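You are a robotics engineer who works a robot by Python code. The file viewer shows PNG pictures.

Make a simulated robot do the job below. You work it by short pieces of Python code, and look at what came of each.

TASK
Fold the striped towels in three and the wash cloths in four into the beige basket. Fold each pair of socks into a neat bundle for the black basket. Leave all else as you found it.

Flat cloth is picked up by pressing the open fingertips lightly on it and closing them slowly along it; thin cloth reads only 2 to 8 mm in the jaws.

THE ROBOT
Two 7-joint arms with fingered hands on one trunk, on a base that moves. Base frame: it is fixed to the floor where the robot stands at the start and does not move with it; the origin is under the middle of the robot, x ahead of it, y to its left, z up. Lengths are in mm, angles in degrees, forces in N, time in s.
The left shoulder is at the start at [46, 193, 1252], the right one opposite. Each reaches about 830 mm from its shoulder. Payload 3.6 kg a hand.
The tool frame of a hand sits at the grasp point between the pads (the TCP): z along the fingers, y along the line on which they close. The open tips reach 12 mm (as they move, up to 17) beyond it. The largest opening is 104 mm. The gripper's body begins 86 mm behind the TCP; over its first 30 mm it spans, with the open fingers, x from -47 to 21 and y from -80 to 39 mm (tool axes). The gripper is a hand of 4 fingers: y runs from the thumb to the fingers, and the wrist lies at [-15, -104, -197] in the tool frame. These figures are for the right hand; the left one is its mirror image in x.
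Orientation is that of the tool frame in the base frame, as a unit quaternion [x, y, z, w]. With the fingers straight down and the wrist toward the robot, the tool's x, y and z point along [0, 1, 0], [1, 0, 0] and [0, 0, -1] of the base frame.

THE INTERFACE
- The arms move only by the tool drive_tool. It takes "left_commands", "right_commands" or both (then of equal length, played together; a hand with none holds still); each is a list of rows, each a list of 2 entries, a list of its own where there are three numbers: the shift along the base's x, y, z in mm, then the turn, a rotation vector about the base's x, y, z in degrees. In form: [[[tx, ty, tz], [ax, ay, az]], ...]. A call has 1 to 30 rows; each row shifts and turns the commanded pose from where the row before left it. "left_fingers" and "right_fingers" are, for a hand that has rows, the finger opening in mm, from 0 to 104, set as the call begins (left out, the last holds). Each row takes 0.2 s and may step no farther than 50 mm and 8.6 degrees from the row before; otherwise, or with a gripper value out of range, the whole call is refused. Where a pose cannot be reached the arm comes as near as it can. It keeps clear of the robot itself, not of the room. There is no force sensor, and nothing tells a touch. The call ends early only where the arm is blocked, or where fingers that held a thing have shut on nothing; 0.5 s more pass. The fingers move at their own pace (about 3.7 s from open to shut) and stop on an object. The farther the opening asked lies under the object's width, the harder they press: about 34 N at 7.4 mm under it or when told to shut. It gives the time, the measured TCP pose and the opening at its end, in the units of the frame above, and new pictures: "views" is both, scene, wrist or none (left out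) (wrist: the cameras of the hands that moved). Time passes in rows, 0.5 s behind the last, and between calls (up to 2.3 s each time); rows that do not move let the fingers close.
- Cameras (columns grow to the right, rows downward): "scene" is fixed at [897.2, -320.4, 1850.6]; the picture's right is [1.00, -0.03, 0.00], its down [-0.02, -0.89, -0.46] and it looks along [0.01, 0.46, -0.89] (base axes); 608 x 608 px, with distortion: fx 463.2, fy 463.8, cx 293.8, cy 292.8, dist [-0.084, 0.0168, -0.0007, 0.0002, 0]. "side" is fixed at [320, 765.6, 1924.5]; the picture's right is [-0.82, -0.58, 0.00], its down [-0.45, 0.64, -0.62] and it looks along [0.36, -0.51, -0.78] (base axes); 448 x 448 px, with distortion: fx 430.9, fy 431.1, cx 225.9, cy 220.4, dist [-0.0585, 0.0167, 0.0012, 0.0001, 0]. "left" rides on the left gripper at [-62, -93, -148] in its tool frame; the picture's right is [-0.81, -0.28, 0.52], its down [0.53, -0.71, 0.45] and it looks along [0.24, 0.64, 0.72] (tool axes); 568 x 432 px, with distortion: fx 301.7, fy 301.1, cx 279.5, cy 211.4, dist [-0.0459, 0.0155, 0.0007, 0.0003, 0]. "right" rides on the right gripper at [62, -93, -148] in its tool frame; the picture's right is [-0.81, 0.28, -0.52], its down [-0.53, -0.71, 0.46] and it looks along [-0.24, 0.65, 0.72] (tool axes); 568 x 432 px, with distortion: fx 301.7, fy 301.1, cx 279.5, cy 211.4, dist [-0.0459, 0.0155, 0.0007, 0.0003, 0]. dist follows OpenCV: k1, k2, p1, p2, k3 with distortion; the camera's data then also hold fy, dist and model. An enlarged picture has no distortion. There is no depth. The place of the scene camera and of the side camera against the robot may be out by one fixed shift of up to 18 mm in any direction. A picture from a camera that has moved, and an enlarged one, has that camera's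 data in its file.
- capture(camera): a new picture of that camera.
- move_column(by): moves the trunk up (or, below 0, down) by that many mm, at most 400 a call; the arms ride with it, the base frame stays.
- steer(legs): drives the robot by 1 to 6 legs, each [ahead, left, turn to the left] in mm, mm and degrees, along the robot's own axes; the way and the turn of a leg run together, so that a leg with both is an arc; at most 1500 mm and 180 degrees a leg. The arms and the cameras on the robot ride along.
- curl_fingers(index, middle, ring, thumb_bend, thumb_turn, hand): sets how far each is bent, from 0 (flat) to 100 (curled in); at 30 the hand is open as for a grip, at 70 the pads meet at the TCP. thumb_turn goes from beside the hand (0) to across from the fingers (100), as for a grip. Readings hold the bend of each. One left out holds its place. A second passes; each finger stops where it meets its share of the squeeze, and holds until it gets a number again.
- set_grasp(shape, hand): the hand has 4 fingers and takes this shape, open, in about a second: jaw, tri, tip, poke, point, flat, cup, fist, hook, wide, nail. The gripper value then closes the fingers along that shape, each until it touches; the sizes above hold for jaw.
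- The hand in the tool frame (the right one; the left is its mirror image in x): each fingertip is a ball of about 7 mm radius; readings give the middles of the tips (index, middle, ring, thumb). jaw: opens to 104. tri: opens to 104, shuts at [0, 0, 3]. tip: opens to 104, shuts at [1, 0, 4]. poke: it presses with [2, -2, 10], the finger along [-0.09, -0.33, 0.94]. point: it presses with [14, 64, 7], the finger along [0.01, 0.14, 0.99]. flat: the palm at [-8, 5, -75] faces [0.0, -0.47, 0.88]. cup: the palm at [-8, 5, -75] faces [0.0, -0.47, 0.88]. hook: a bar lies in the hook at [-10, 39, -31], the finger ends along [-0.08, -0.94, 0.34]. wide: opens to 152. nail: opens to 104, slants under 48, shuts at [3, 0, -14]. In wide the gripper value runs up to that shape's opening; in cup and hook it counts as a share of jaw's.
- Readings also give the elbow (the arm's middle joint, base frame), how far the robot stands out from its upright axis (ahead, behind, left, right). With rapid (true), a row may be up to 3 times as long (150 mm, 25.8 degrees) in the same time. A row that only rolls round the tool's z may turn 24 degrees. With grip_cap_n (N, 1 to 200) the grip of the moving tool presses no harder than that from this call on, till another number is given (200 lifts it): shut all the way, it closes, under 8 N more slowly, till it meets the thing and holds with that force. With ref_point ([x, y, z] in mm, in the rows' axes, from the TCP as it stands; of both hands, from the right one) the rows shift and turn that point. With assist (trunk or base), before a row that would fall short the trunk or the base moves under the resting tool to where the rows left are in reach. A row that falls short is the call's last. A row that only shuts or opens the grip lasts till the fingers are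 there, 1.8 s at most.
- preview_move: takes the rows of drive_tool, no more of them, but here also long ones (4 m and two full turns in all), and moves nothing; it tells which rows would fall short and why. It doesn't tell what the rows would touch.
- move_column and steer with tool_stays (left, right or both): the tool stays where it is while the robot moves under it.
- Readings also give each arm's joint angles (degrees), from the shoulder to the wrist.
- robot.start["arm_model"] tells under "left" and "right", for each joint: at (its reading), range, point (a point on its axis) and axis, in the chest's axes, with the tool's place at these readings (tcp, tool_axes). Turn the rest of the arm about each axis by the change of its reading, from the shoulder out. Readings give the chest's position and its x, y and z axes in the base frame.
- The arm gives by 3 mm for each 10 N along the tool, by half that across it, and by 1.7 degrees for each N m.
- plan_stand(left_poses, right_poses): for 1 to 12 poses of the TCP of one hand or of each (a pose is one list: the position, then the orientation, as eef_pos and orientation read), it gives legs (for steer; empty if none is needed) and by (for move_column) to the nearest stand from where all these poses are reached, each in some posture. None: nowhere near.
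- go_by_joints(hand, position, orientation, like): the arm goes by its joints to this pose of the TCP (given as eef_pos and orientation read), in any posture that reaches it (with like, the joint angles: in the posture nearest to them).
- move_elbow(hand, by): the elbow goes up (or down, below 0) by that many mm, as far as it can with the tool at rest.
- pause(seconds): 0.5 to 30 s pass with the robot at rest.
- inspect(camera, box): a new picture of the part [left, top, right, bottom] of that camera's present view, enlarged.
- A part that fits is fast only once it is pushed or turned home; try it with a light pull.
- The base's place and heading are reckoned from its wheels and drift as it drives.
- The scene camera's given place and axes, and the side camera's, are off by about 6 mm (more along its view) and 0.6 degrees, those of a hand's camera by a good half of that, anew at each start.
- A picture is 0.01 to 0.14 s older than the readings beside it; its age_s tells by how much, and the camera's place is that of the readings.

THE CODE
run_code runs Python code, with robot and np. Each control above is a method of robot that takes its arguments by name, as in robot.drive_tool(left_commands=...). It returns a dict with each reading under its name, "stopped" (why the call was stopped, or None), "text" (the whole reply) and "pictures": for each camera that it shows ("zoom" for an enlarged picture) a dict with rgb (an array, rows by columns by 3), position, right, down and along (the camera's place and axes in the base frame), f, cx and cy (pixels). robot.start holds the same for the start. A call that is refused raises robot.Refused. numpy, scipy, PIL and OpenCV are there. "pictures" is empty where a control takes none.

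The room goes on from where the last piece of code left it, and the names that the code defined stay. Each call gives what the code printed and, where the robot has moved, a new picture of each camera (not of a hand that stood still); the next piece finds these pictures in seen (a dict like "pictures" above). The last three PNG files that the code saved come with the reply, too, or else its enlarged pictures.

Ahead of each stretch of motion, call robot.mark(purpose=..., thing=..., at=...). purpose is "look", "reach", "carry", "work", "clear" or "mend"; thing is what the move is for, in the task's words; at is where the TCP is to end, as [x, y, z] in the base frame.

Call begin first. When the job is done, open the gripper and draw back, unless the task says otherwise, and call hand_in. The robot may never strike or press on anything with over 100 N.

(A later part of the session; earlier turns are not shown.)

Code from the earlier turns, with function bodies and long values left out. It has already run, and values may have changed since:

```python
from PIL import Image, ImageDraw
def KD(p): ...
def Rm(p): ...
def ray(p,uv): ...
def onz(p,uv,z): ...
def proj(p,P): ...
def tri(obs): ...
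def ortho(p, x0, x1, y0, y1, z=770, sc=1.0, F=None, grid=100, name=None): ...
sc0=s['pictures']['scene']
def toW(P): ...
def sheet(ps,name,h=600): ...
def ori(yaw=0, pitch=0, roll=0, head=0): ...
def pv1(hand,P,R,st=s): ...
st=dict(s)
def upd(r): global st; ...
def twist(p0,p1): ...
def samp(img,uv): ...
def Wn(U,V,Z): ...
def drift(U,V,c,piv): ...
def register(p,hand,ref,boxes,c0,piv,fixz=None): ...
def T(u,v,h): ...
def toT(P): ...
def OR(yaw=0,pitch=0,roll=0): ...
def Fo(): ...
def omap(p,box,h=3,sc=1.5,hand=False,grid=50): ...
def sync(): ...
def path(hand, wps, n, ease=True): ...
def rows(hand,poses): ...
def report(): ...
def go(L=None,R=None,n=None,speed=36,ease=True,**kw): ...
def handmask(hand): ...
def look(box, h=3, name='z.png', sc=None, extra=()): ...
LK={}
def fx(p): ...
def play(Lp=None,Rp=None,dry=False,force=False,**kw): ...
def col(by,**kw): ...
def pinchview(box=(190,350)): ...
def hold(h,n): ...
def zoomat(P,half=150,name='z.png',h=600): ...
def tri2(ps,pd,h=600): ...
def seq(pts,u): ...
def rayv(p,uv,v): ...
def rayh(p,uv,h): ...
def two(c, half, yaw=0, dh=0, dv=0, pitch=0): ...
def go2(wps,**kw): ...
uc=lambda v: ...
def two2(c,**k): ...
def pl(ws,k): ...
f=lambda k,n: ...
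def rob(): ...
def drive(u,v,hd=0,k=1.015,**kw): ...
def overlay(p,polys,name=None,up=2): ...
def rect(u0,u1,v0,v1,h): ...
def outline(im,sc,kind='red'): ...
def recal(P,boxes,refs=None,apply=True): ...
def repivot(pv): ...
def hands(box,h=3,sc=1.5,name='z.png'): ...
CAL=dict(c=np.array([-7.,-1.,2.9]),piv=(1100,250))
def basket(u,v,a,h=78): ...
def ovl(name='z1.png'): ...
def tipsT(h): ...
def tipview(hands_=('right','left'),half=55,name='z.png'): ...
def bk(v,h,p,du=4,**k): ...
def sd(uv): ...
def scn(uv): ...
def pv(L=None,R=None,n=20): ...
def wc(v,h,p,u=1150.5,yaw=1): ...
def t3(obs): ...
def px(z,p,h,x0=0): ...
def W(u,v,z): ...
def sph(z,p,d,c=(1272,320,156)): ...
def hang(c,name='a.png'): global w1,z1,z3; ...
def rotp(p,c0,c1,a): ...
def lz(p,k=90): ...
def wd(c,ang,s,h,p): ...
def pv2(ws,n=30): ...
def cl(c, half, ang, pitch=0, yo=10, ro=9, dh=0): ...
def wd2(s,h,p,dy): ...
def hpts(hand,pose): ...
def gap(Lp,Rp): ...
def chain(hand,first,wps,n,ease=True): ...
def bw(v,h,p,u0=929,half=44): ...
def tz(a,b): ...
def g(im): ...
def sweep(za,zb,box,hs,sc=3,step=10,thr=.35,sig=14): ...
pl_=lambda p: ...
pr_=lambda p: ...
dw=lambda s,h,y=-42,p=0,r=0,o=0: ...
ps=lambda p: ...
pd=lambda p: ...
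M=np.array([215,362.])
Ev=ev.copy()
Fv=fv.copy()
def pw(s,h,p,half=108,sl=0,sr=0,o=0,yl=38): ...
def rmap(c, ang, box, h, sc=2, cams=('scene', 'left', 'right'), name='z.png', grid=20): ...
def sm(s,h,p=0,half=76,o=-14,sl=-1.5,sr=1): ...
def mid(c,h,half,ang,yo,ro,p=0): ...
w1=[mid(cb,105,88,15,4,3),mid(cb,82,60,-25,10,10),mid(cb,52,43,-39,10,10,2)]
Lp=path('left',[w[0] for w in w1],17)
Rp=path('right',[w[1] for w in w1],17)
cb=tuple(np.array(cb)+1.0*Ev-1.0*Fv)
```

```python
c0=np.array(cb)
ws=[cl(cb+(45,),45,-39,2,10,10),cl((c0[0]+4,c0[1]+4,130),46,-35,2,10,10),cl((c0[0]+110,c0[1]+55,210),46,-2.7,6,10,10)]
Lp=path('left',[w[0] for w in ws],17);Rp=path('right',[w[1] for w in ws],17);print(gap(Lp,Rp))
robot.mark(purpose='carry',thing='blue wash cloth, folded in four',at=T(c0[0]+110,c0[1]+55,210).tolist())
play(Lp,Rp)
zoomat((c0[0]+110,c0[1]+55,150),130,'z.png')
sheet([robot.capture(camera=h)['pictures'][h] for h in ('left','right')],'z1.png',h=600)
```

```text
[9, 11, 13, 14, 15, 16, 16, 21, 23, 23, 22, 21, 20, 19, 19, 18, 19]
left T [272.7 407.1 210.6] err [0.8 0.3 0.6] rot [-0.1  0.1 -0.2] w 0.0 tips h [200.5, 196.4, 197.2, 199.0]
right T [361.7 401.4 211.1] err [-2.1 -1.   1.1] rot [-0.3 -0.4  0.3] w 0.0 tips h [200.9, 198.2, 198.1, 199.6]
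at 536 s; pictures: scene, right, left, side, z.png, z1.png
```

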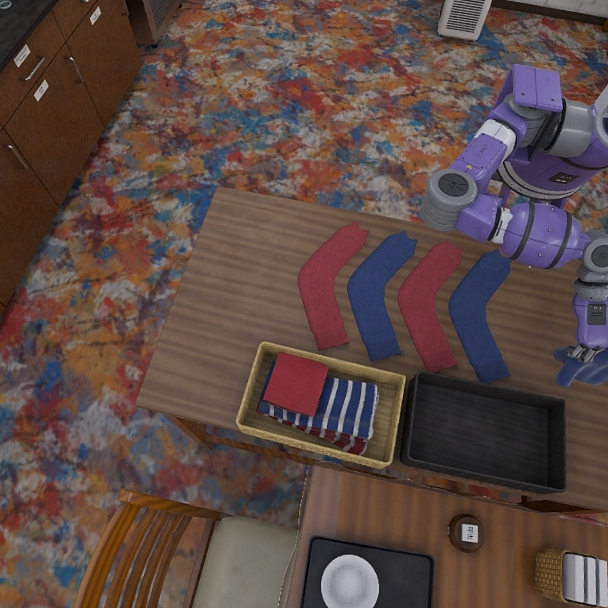

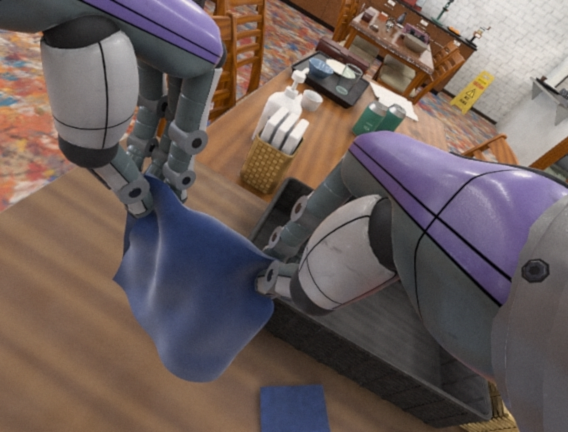

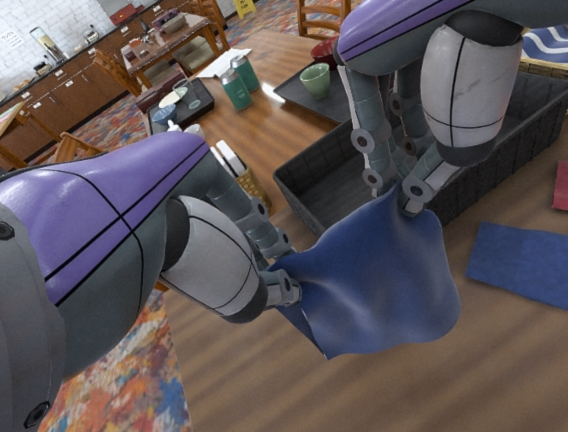

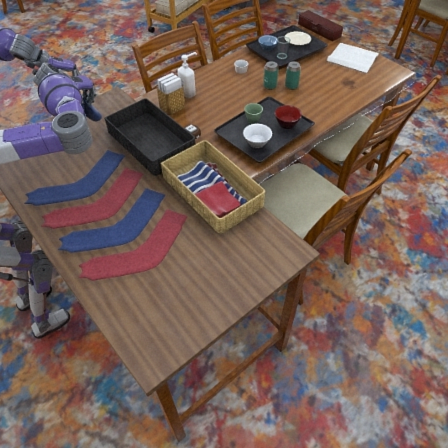

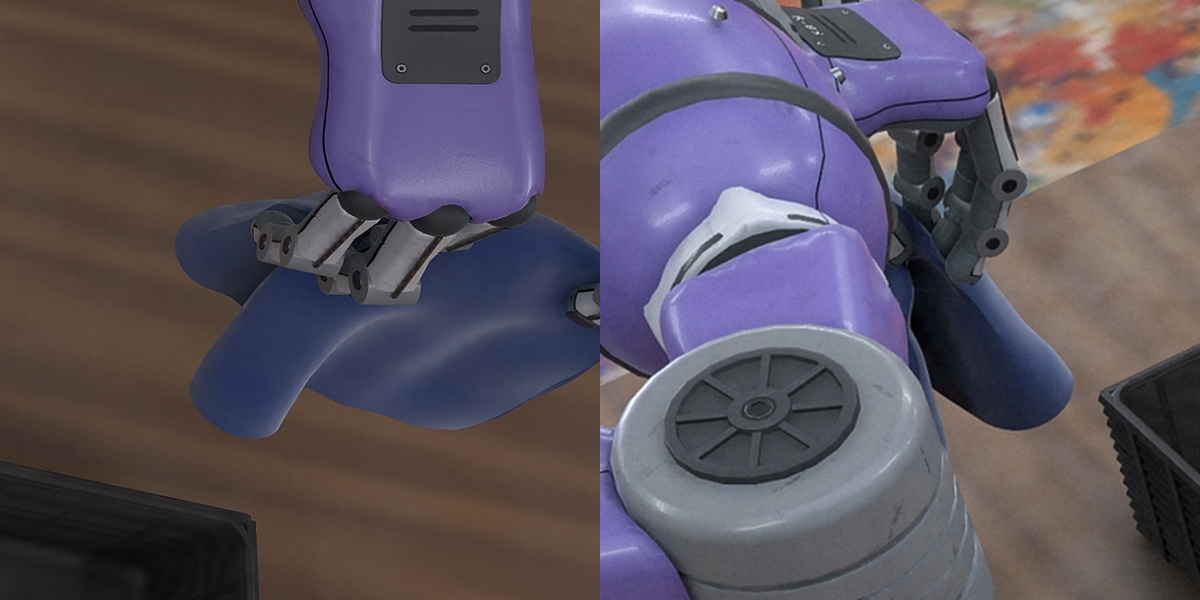

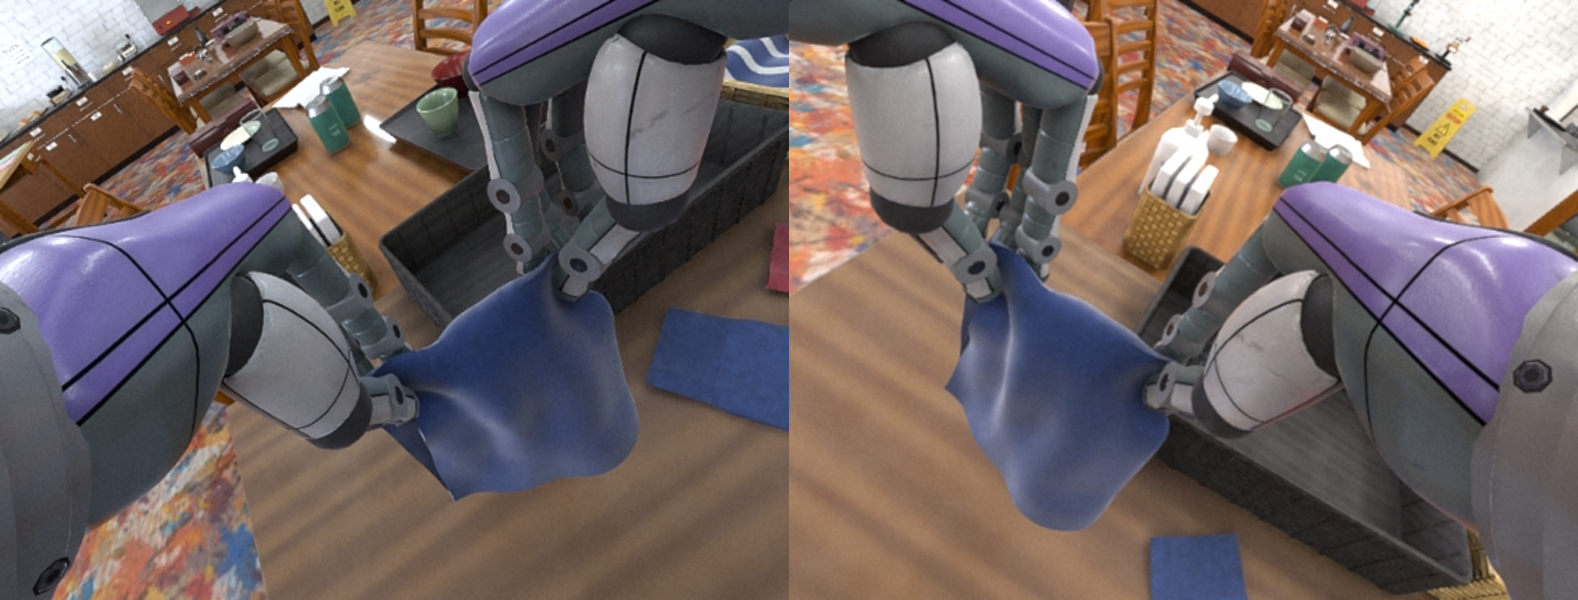

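```python
zl=robot.inspect(camera='left',box=[250,170,480,380])['pictures']['zoom'];zr=robot.inspect(camera='right',box=[90,160,310,390])['pictures']['zoom']
sheet([np.clip(zl['rgb']*1.3,0,255).astype(np.uint8),np.clip(zr['rgb']*1.3,0,255).astype(np.uint8)],'z1.png',h=720)
pL,pR=seen['left'],seen['right']
print(t3([(pL,(328,359)),(pR,(113,279))]), t3([(pL,(452,328)),(pR,(200,381))]))
print(tri2((235,437),(1045,425)), tri2((192,390),(1030,430)))
for p in [(178,250),(235,437),(450,428),(310,390)]: print([rayh(fx(LK['scene']),px(LK['scene'],p,600),h) for h in (100,120,140)])
```

```text
(array([258.8, 383.5, 111.8]), [0.3, 0.3]) (array([362.4, 367. ,  49.3]), [3.0, 3.0])
(array([338.2, 440.8,  80.3]), [1.9, 1.9]) (array([358.3, 428.5,  94.2]), [4.8, 4.8])
[array([368.6, 377. , 100. ]), array([378.9, 386.5, 120. ]), array([389.2, 396.1, 140. ])]
[array([350.5, 450.2, 100. ]), array([361.2, 458.3, 120. ]), array([371.9, 466.3, 140. ])]
[array([269.6, 428.8, 100. ]), array([281.9, 437.3, 120. ]), array([294.3, 445.8, 140. ])]
[array([321.2, 424.8, 100. ]), array([332.5, 433.4, 120. ]), array([343.7, 442. , 140. ])]
at 536 s; pictures: z1.png
```

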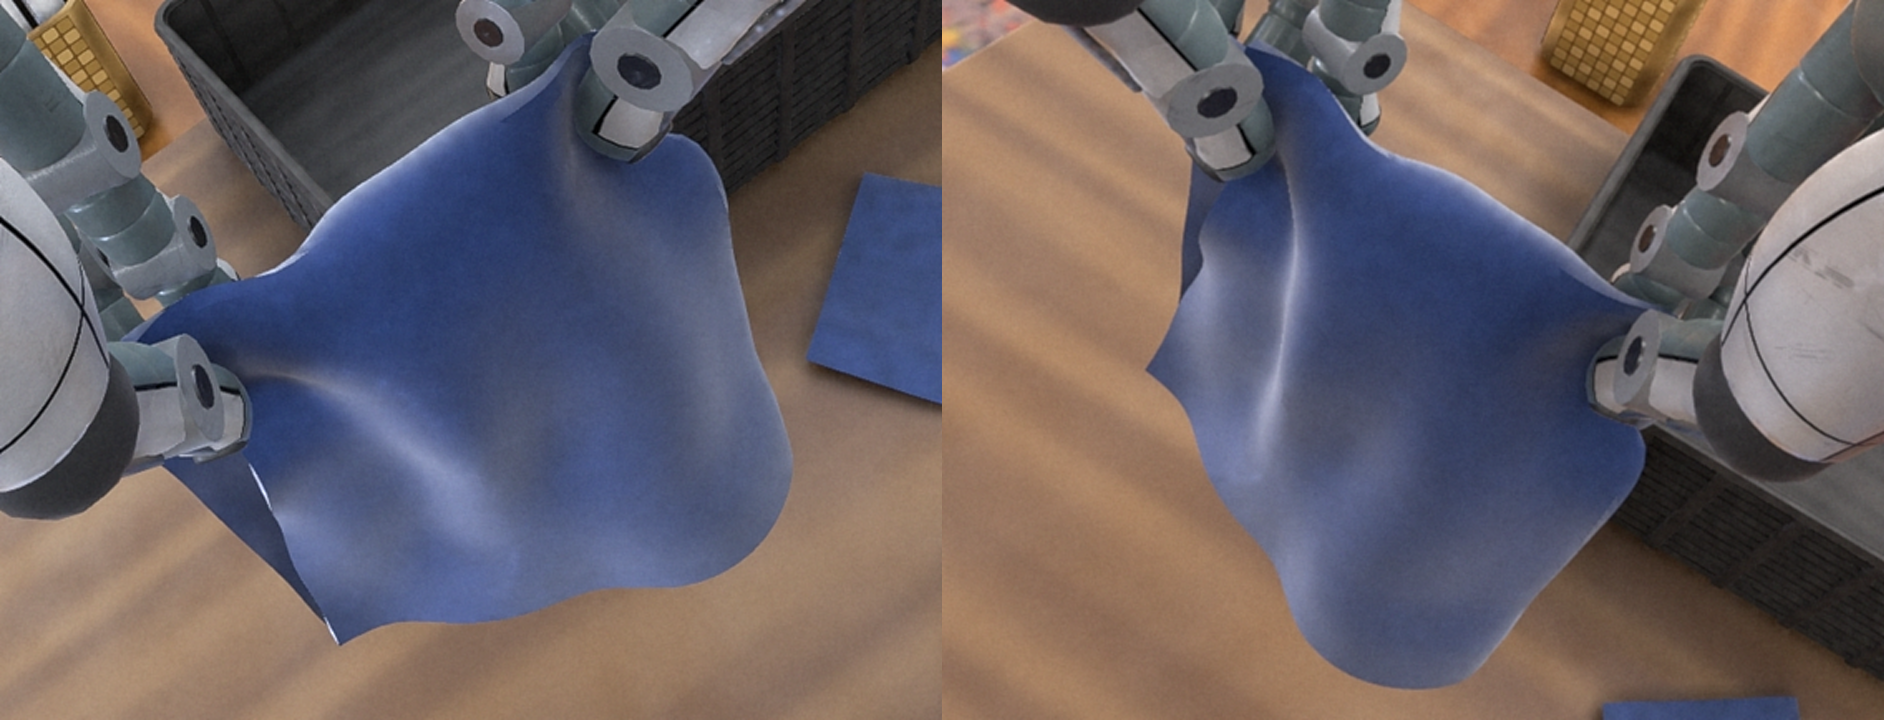

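```python
robot.mark(purpose='carry',thing='blue wash cloth into the beige basket',at=T(805,536,60).tolist())
r=drive(725,-138,0,k=1.013)
CAL['c']=CAL['c']+np.array([-5,1.6,0]);sync();print(rob());report()
look((560,900,300,520),h=3,name='z.png',sc=1.4,extra=('left','right'))
zoomat(tuple((toT(st['left_eef_pos'])+toT(st['right_eef_pos']))/2-[0,0,55]),110,'z1.png')
```

```text
leg [  -8.  -355.9   -0.4] robot [ 715.63 -135.18   -0.2 ]
left T [618.4 399.6 210.3] err [0. 0. 0.] rot [0. 0. 0.] w 0.0 tips h [200.2, 196.0, 196.9, 198.7]
right T [707.4 394.2 210.4] err [0. 0. 0.] rot [0. 0. 0.] w 0.0 tips h [200.2, 197.5, 197.4, 198.9]
[ 720.54 -137.03   -0.2 ]
left T [623.3 397.7 210.3] err [0. 0. 0.] rot [0. 0. 0.] w 0.0 tips h [200.2, 196.0, 196.9, 198.7]
right T [712.3 392.4 210.4] err [0. 0. 0.] rot [0. 0. 0.] w 0.0 tips h [200.2, 197.5, 197.4, 198.9]
at 541 s; pictures: scene, right, left, side, z.png, z1.png
```

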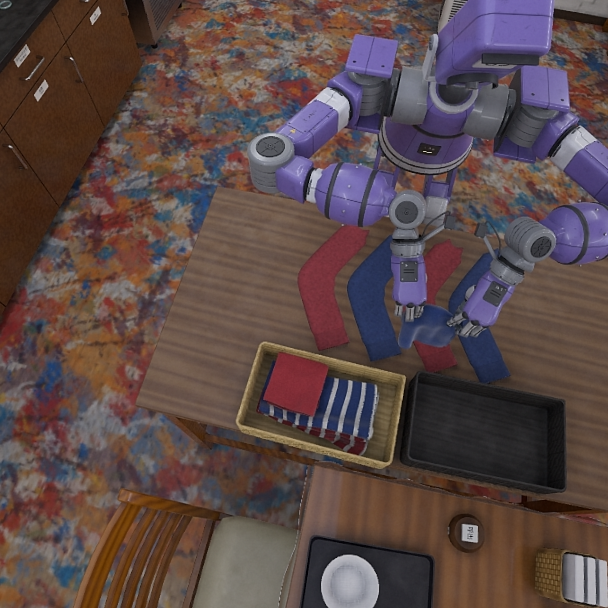

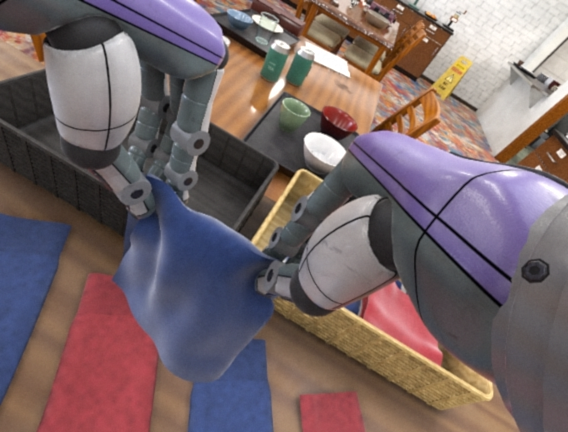

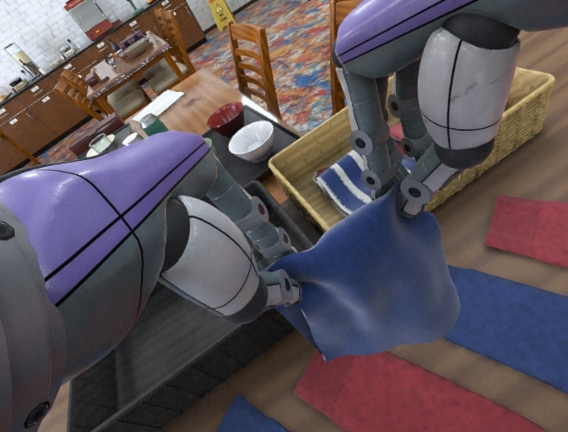

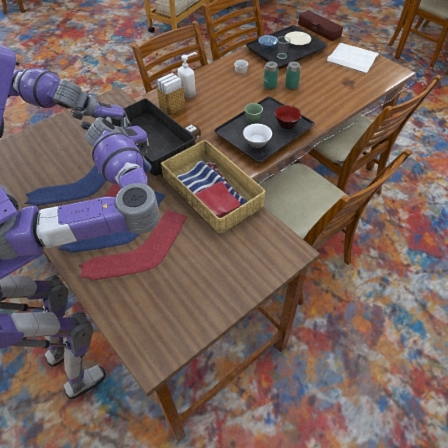

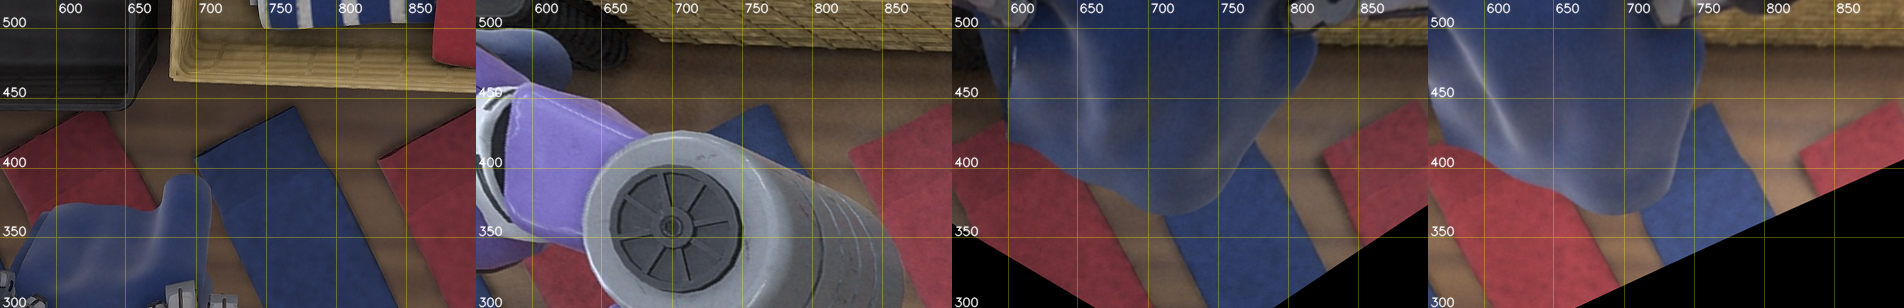

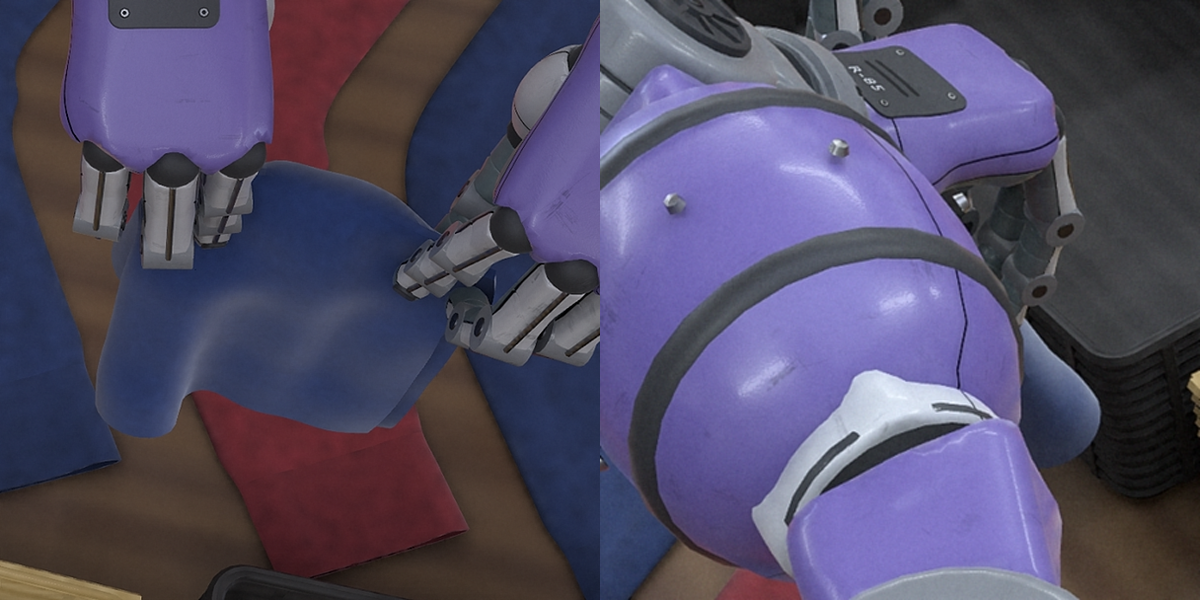

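```python
CAL['c']=CAL['c']+np.array([-4,2.5,0]);sync()
b2=lambda v,h,p,half=45:bw(v,h,p,808,half)
wsA=[cl((750,480,224),45,-2.7,11,10,10),b2(590,205,15),b2(603,170,18),b2(655,160,24),b2(660,147,24)]
wsB=[b2(630,148,24),b2(598,136,20),b2(572,110,15),b2(555,84,9),b2(545,64,4)]
LA=path('left',[w[0] for w in wsA],17);RA=path('right',[w[1] for w in wsA],17)
Lp=chain('left',LA,[w[0] for w in wsB],13);Rp=chain('right',RA,[w[1] for w in wsB],13)
print(gap(Lp,Rp)); ok=play(Lp,Rp,dry=True)
if ok:
    play(Lp,Rp)
    zoomat((810,580,50),130,'z.png')
```

```text
[18, 19, 19, 19, 20, 20, 21, 22, 23, 23, 24, 26, 27, 29, 30, 31, 31, 31, 31, 31, 30, 29, 28, 26, 24, 22, 20, 18, 16, 15]
every row is in reach
left T [762.8 546.7  64.7] err [ 1.5 -0.4  0.7] rot [-0.2  0.2  0.2] w 0.0 tips h [54.4, 50.3, 51.3, 53.5]
right T [850.6 543.3  64.8] err [-0.6  0.5  0.8] rot [-0.2  0.   0.2] w 0.0 tips h [54.3, 51.7, 52.0, 53.7]
at 549 s; pictures: scene, right, left, side, z.png
```

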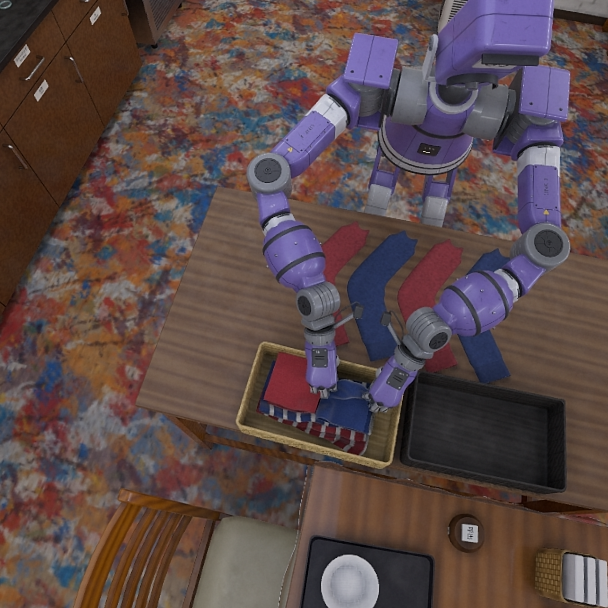

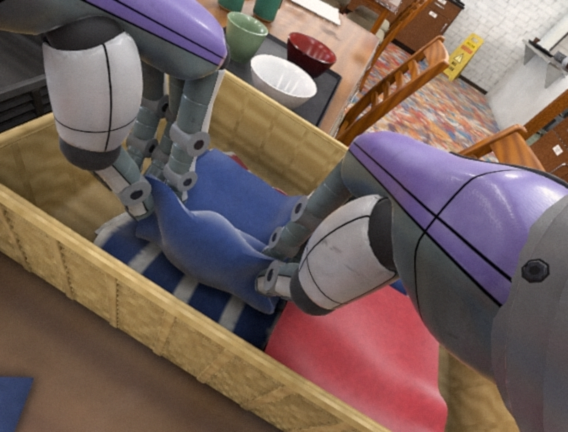

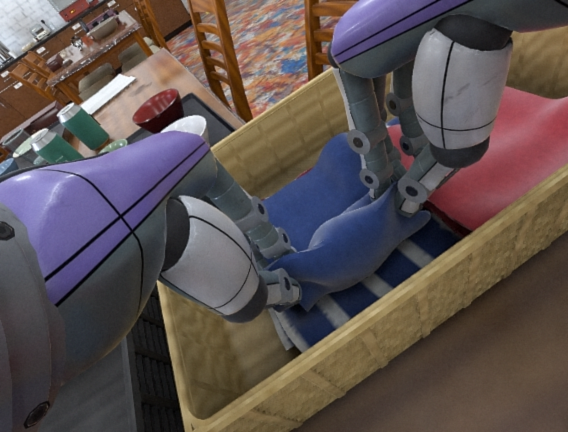

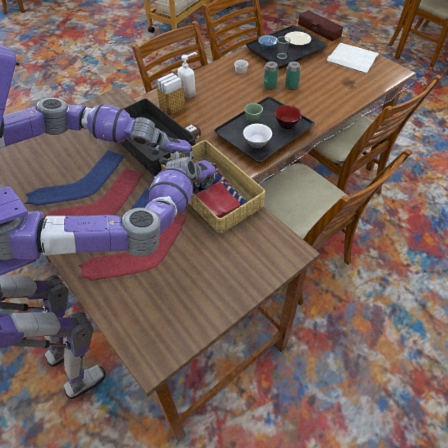

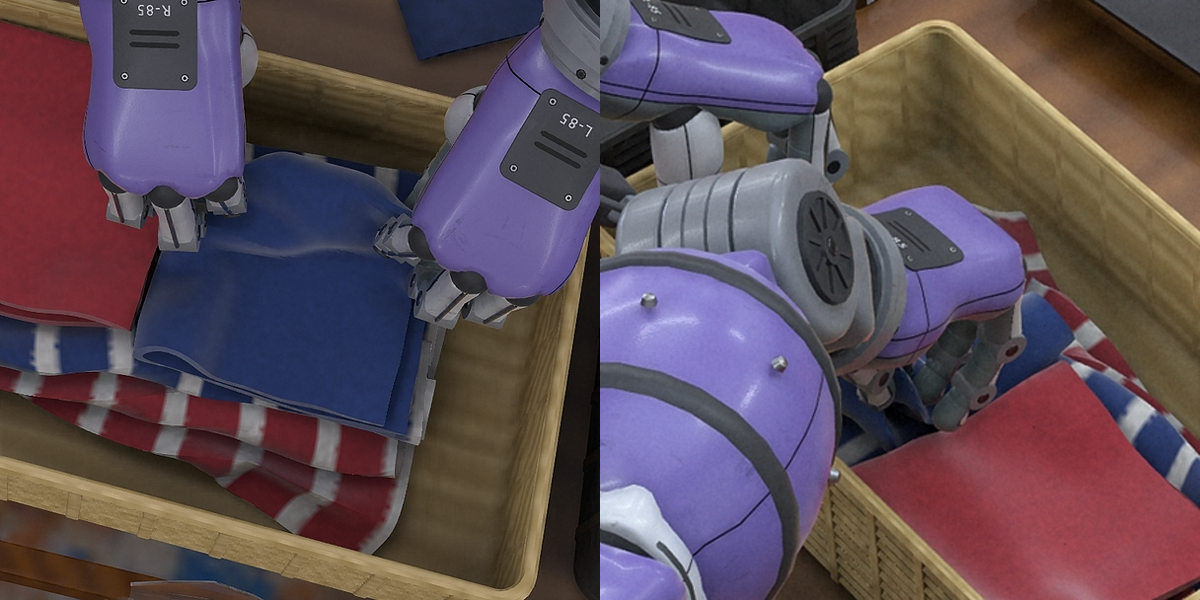

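```python
go2([b2(533,72,2)],n=3)
robot.mark(purpose='clear',thing='blue wash cloth',at=T(790,400,190).tolist())
ws=[b2(531,78,1),b2(524,102,0,half=49),b2(500,150,0,half=62),two((790,400,185),100,0)]
Lp=hold('left',2)+path('left',[w[0] for w in ws],13);Rp=hold('right',2)+path('right',[w[1] for w in ws],13)
print(gap(Lp,Rp))
play(Lp,Rp,lf=36,rf=36)
zoomat((830,580,50),130,'z.png',h=700)
rmap((868,582),-2.7,(-175,175,-110,110),48,2.5,cams=('scene','left'),name='z1.png')
```

```text
left T [762.2 534.5  72. ] err [ 1.5 -0.7  0. ] rot [-0.3  0.2  0.3] w 0.0 tips h [61.6, 57.4, 58.6, 61.3]
right T [850.3 530.6  71.9] err [-0.3 -0.2 -0.1] rot [-0.2 -0.1  0.2] w 0.0 tips h [61.2, 58.6, 59.1, 61.1]
[13, 13, 12, 15, 20, 27, 36, 44, 38, 34, 31, 29, 28, 28, 28]
left T [690.3 399.2 185.3] err [ 0.3 -0.8  0.3] rot [-0.2 -0.1  0.2] w 38.0 tips h [174.6, 174.1, 177.1, 175.4]
right T [891.  399.7 184.6] err [ 1.  -0.3 -0.4] rot [-0.1  0.4 -0. ] w 36.0 tips h [173.0, 173.4, 177.8, 174.5]
at 554 s; pictures: scene, right, left, side, z.png, z1.png
```

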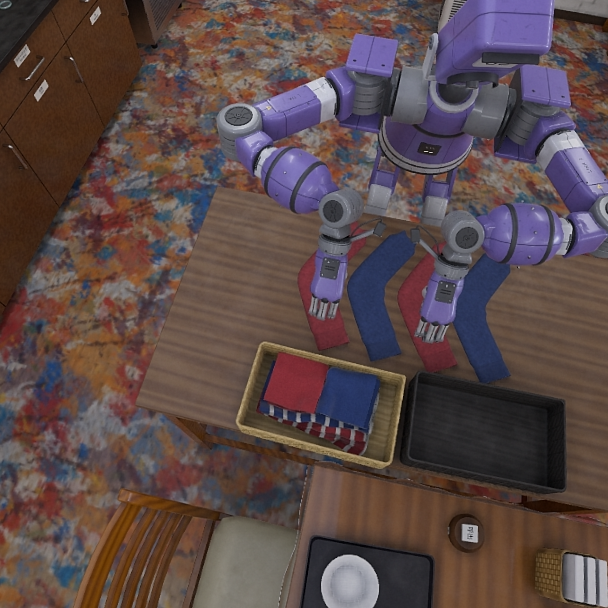

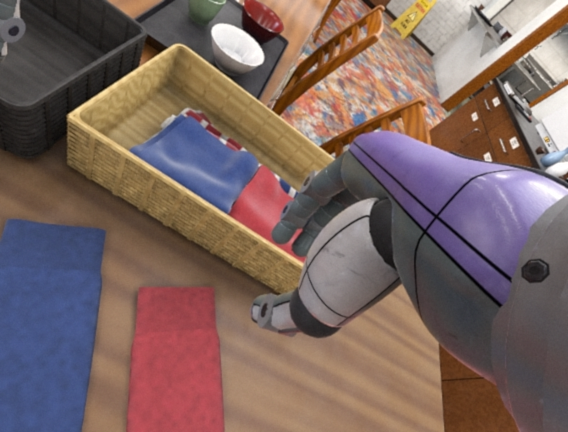

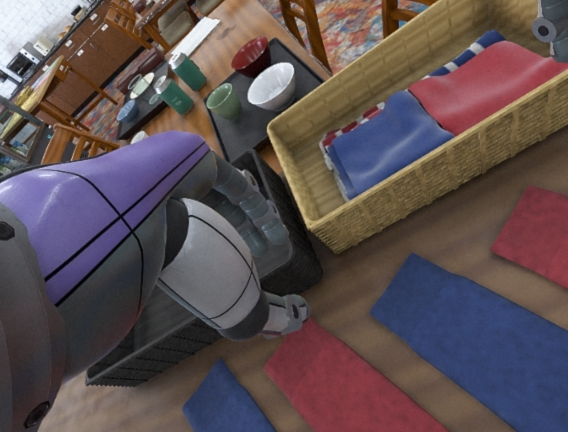

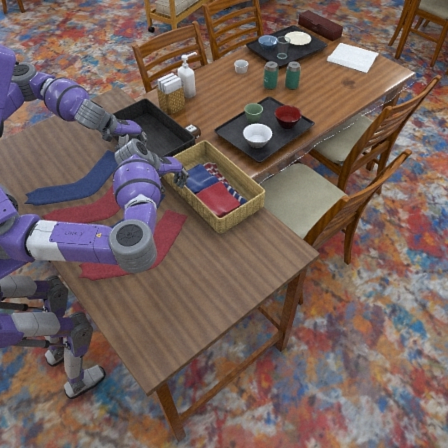

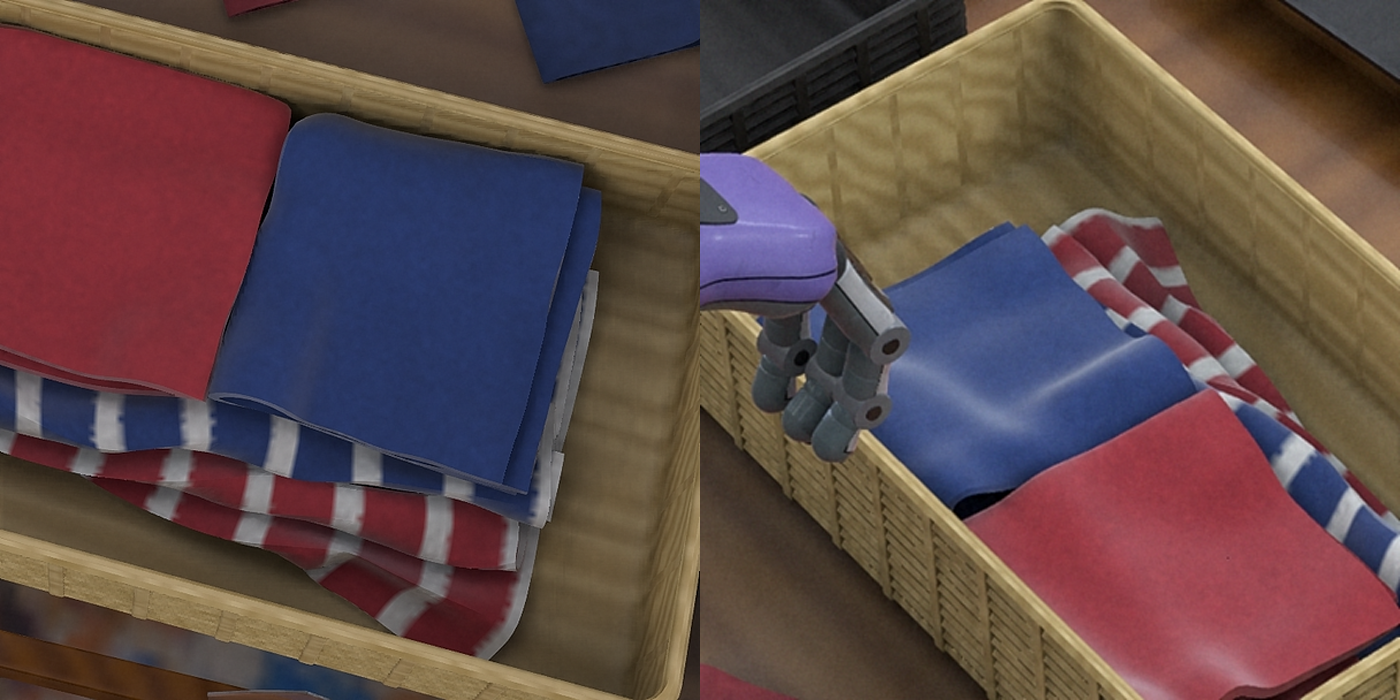

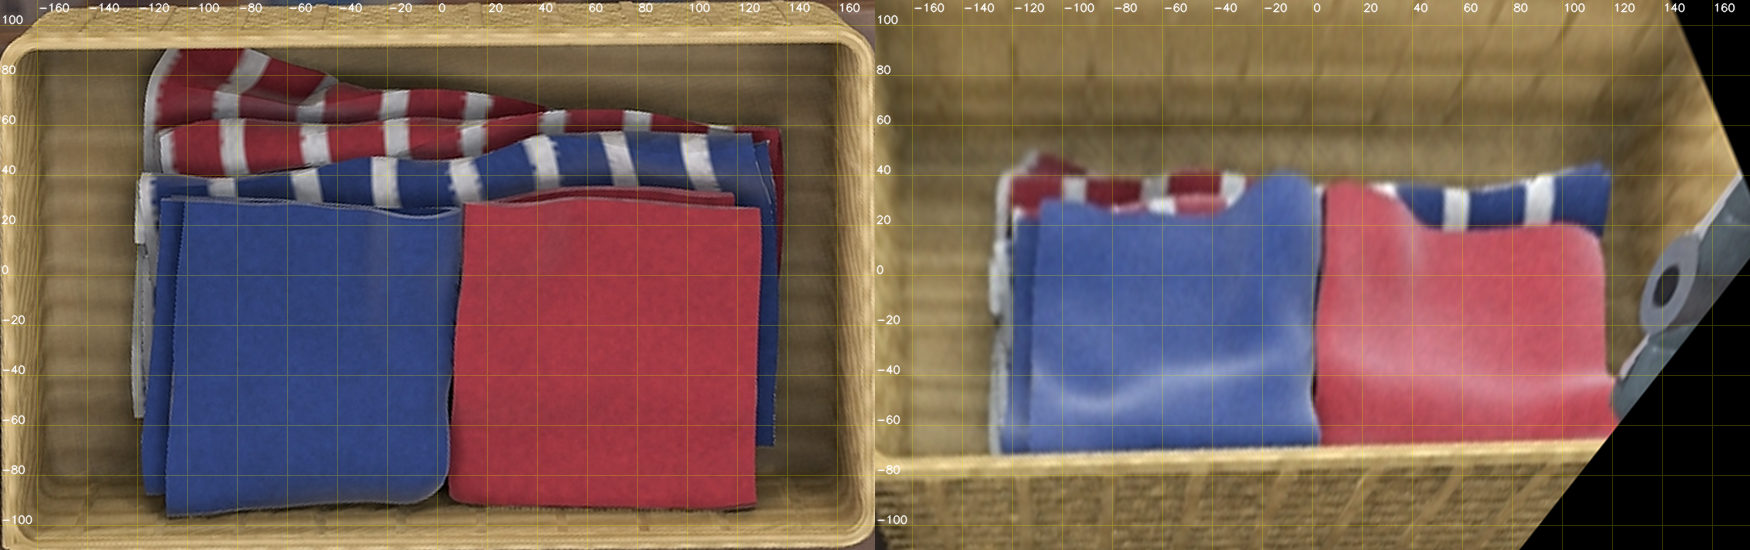

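```python
zl=robot.inspect(camera='left',box=[305,60,475,210])['pictures']['zoom'];zr=robot.inspect(camera='right',box=[115,95,285,235])['pictures']['zoom']
sheet([zl,zr],'z1.png',h=720)
sweep(zl,zr,(740,900,500,630),np.arange(20,80,2.),sig=16)
z=robot.inspect(camera='scene',box=[305,385,385,450])['pictures']['zoom'];sheet([np.clip(z['rgb']*1.6,0,255).astype(np.uint8)],'z0.png',h=800)
```

```text
750  760  770  780  790  800  810  820  830  840  850  860  870  880  890
 620    .    .   70   68   66   68   68   66   66   64   60   56   56   60   62
 610    .   42   78   76   76   76   78   76   74   74   72   60   70   70   52
 600    .   42   44    .   38   40   78   78   78   78   74   76   76   48   78
 590    .   40   44   40   38   38   40   40   42   78   78   50   48   48   46
 580    .   40   40    .    .   42   42   42   20   46   50   48   48   46   44
 570    .   40   42   20   20   42   20   20   20   20   50   44   44   44   42
 560    .   42   42   20   20   24   30   30   28   32   50   46   44   44   40
 550   48   44   44   36   34   38   40   42   44   46   48   46   46   46   44
 540   50   48   48   44   42   46   50   52   52   54   52   46   44   48   48
 530   50   52   54   52   52   54   62   62   58   58   54   48   48   46   26
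 520   50   52   56   54   54   54   54   74   54   54   42   52   50   44   42
 510   56   58   56   56   56   56   56   56   54   54   54   54   54   54   50
at 554 s; pictures: z1.png, z0.png
```

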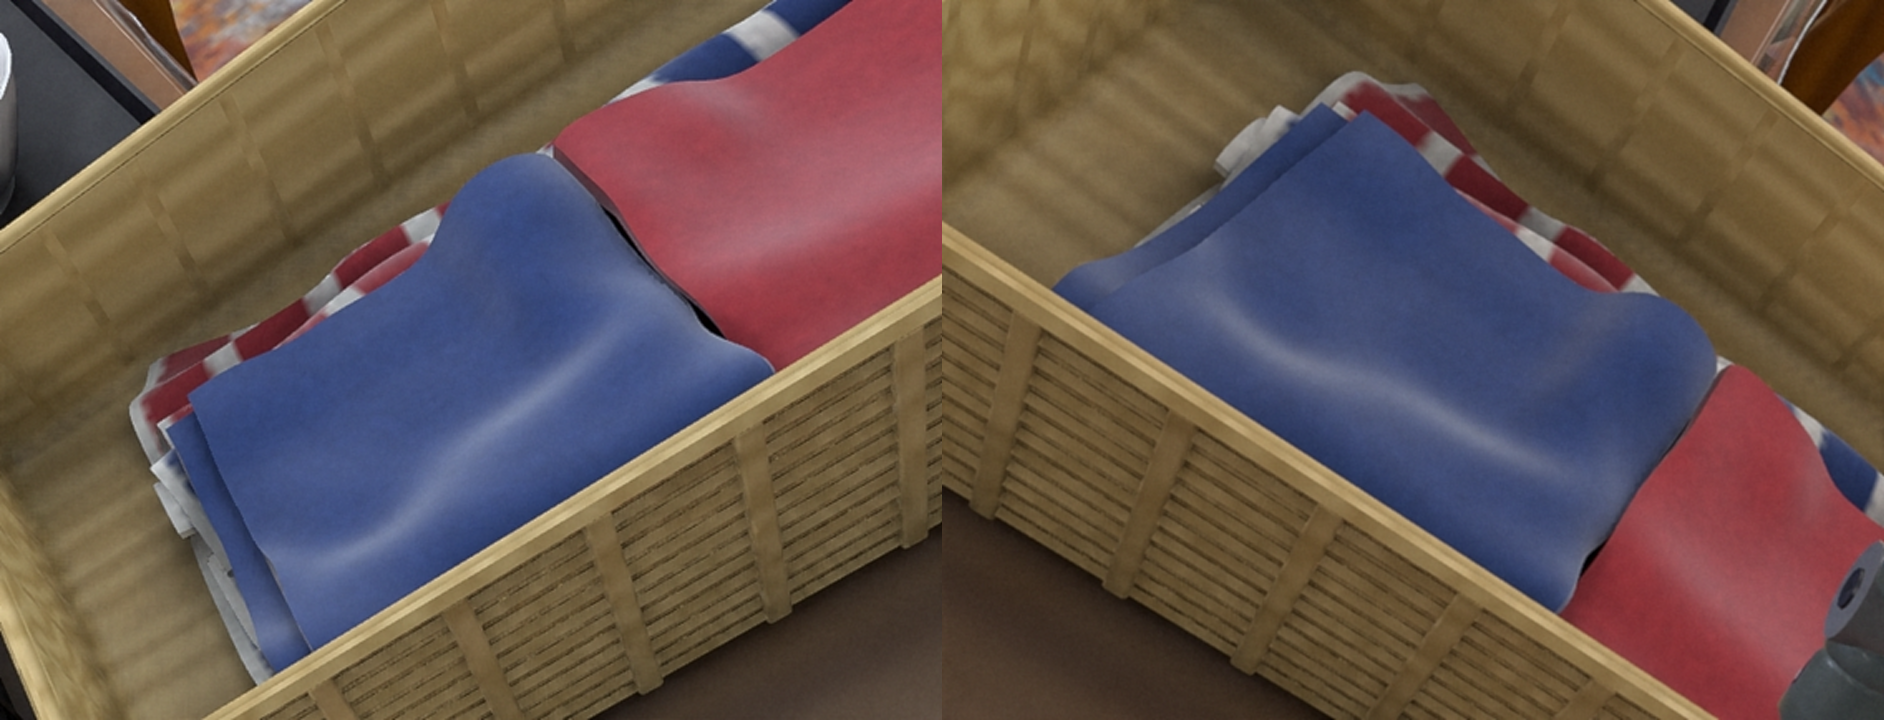

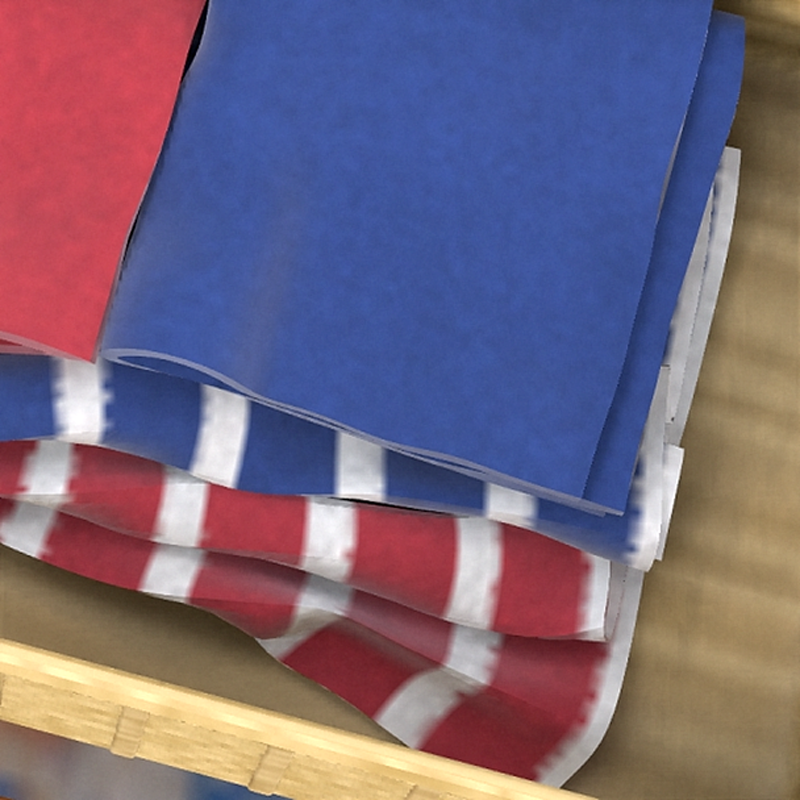

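```python
im=omap(sc0,(380,1060,-20,500),3,2.4)
Image.fromarray(np.clip(im*1.3,0,255).astype(np.uint8)).save('z.png')
a=robot.inspect(camera='side',box=[15,150,130,240])['pictures']['zoom'];b=robot.inspect(camera='scene',box=[380,225,520,300])['pictures']['zoom']
sheet([a,b],'z1.png',h=600)
```

```text
at 554 s; pictures: z.png, z1.png
```

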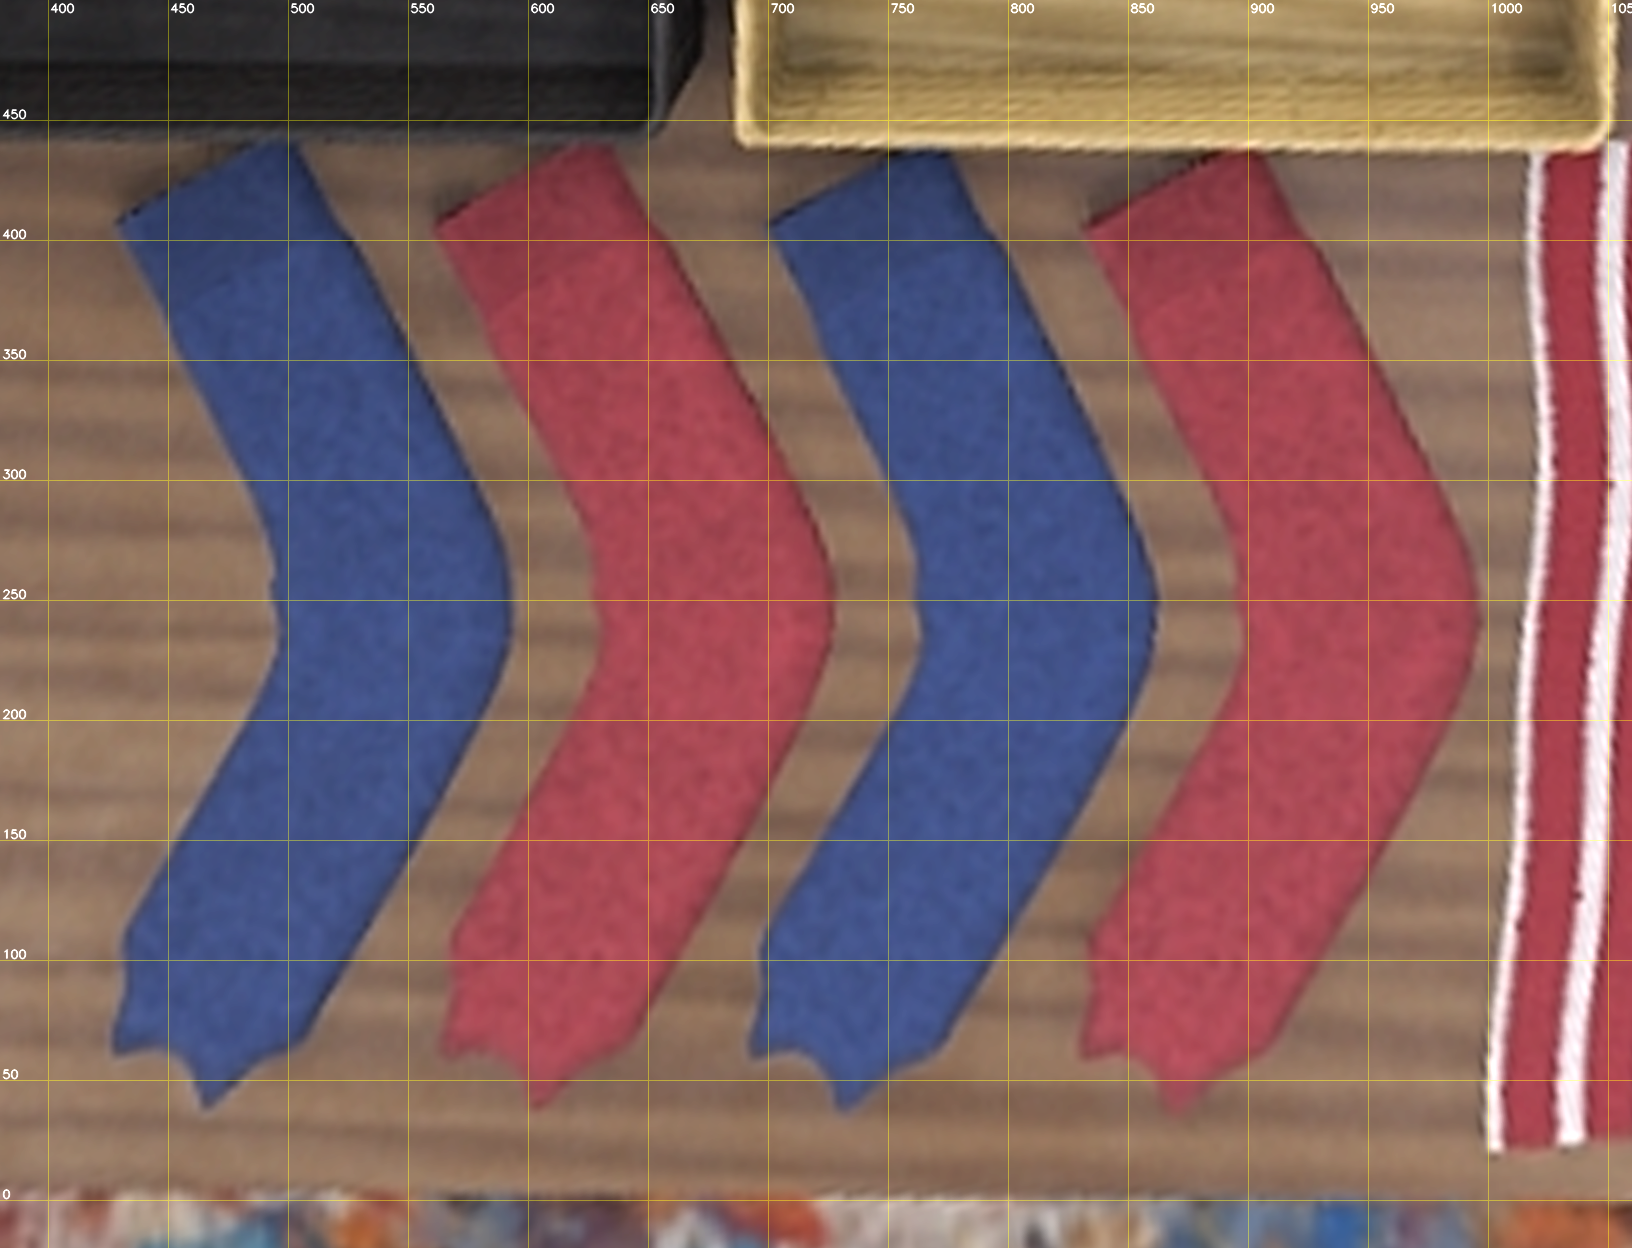

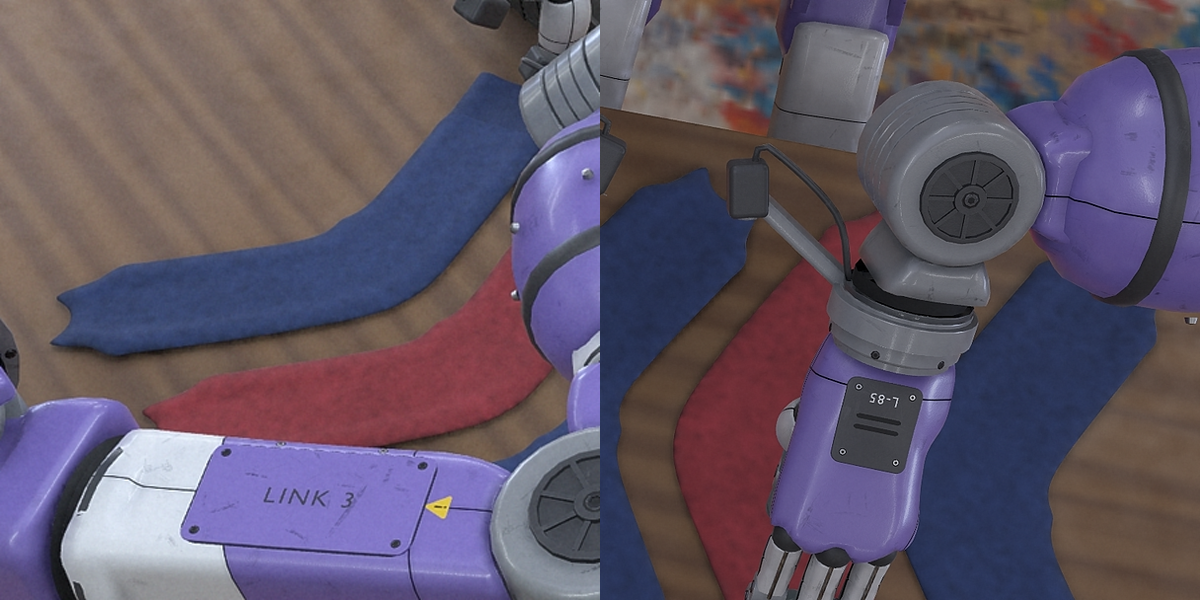

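```python
robot.mark(purpose='reach',thing='blue sock',at=T(742,108,14).tolist())
col(90,tool_stays='both')
dB=268.;pLg=np.array([480.,387]);pFt=np.array([474.,108])
def sk(du,h,dv=0,yl=-66,yr=63,p=0,sq=0): return (pLg[0]+du,pLg[1]+dv-sq,h,yl,p,0),(pFt[0]+du,pFt[1]+dv+sq,h,yr,p,0)
ws=[sk(dB,60),sk(dB,14),sk(dB,50),sk(dB-60,120),sk(60,120),sk(10,60),sk(0,18)]
pv2(ws)
```

```text
left T [690.6 399.5 183.8] err [0. 0. 0.] rot [0. 0. 0.] w 38.0 tips h [173.0, 172.5, 175.5, 174.0]
right T [890.6 399.2 183.7] err [0. 0. 0.] rot [0. 0. 0.] w 36.0 tips h [172.0, 172.4, 176.8, 173.7]
trunk [-472.0, 64.0] chest [ 726.69 -111.36  472.6 ] pitch 20.0
right hand would fall short: row 7, 8 (row 7: joint 4 at its end (1 is at the shoulder); short by 10.0 mm and 2.0 degrees; another posture of the arm reaches the last pose; with assist the robot looks for a place from which the rows are in reach)
at 556 s; pictures: scene, side
```

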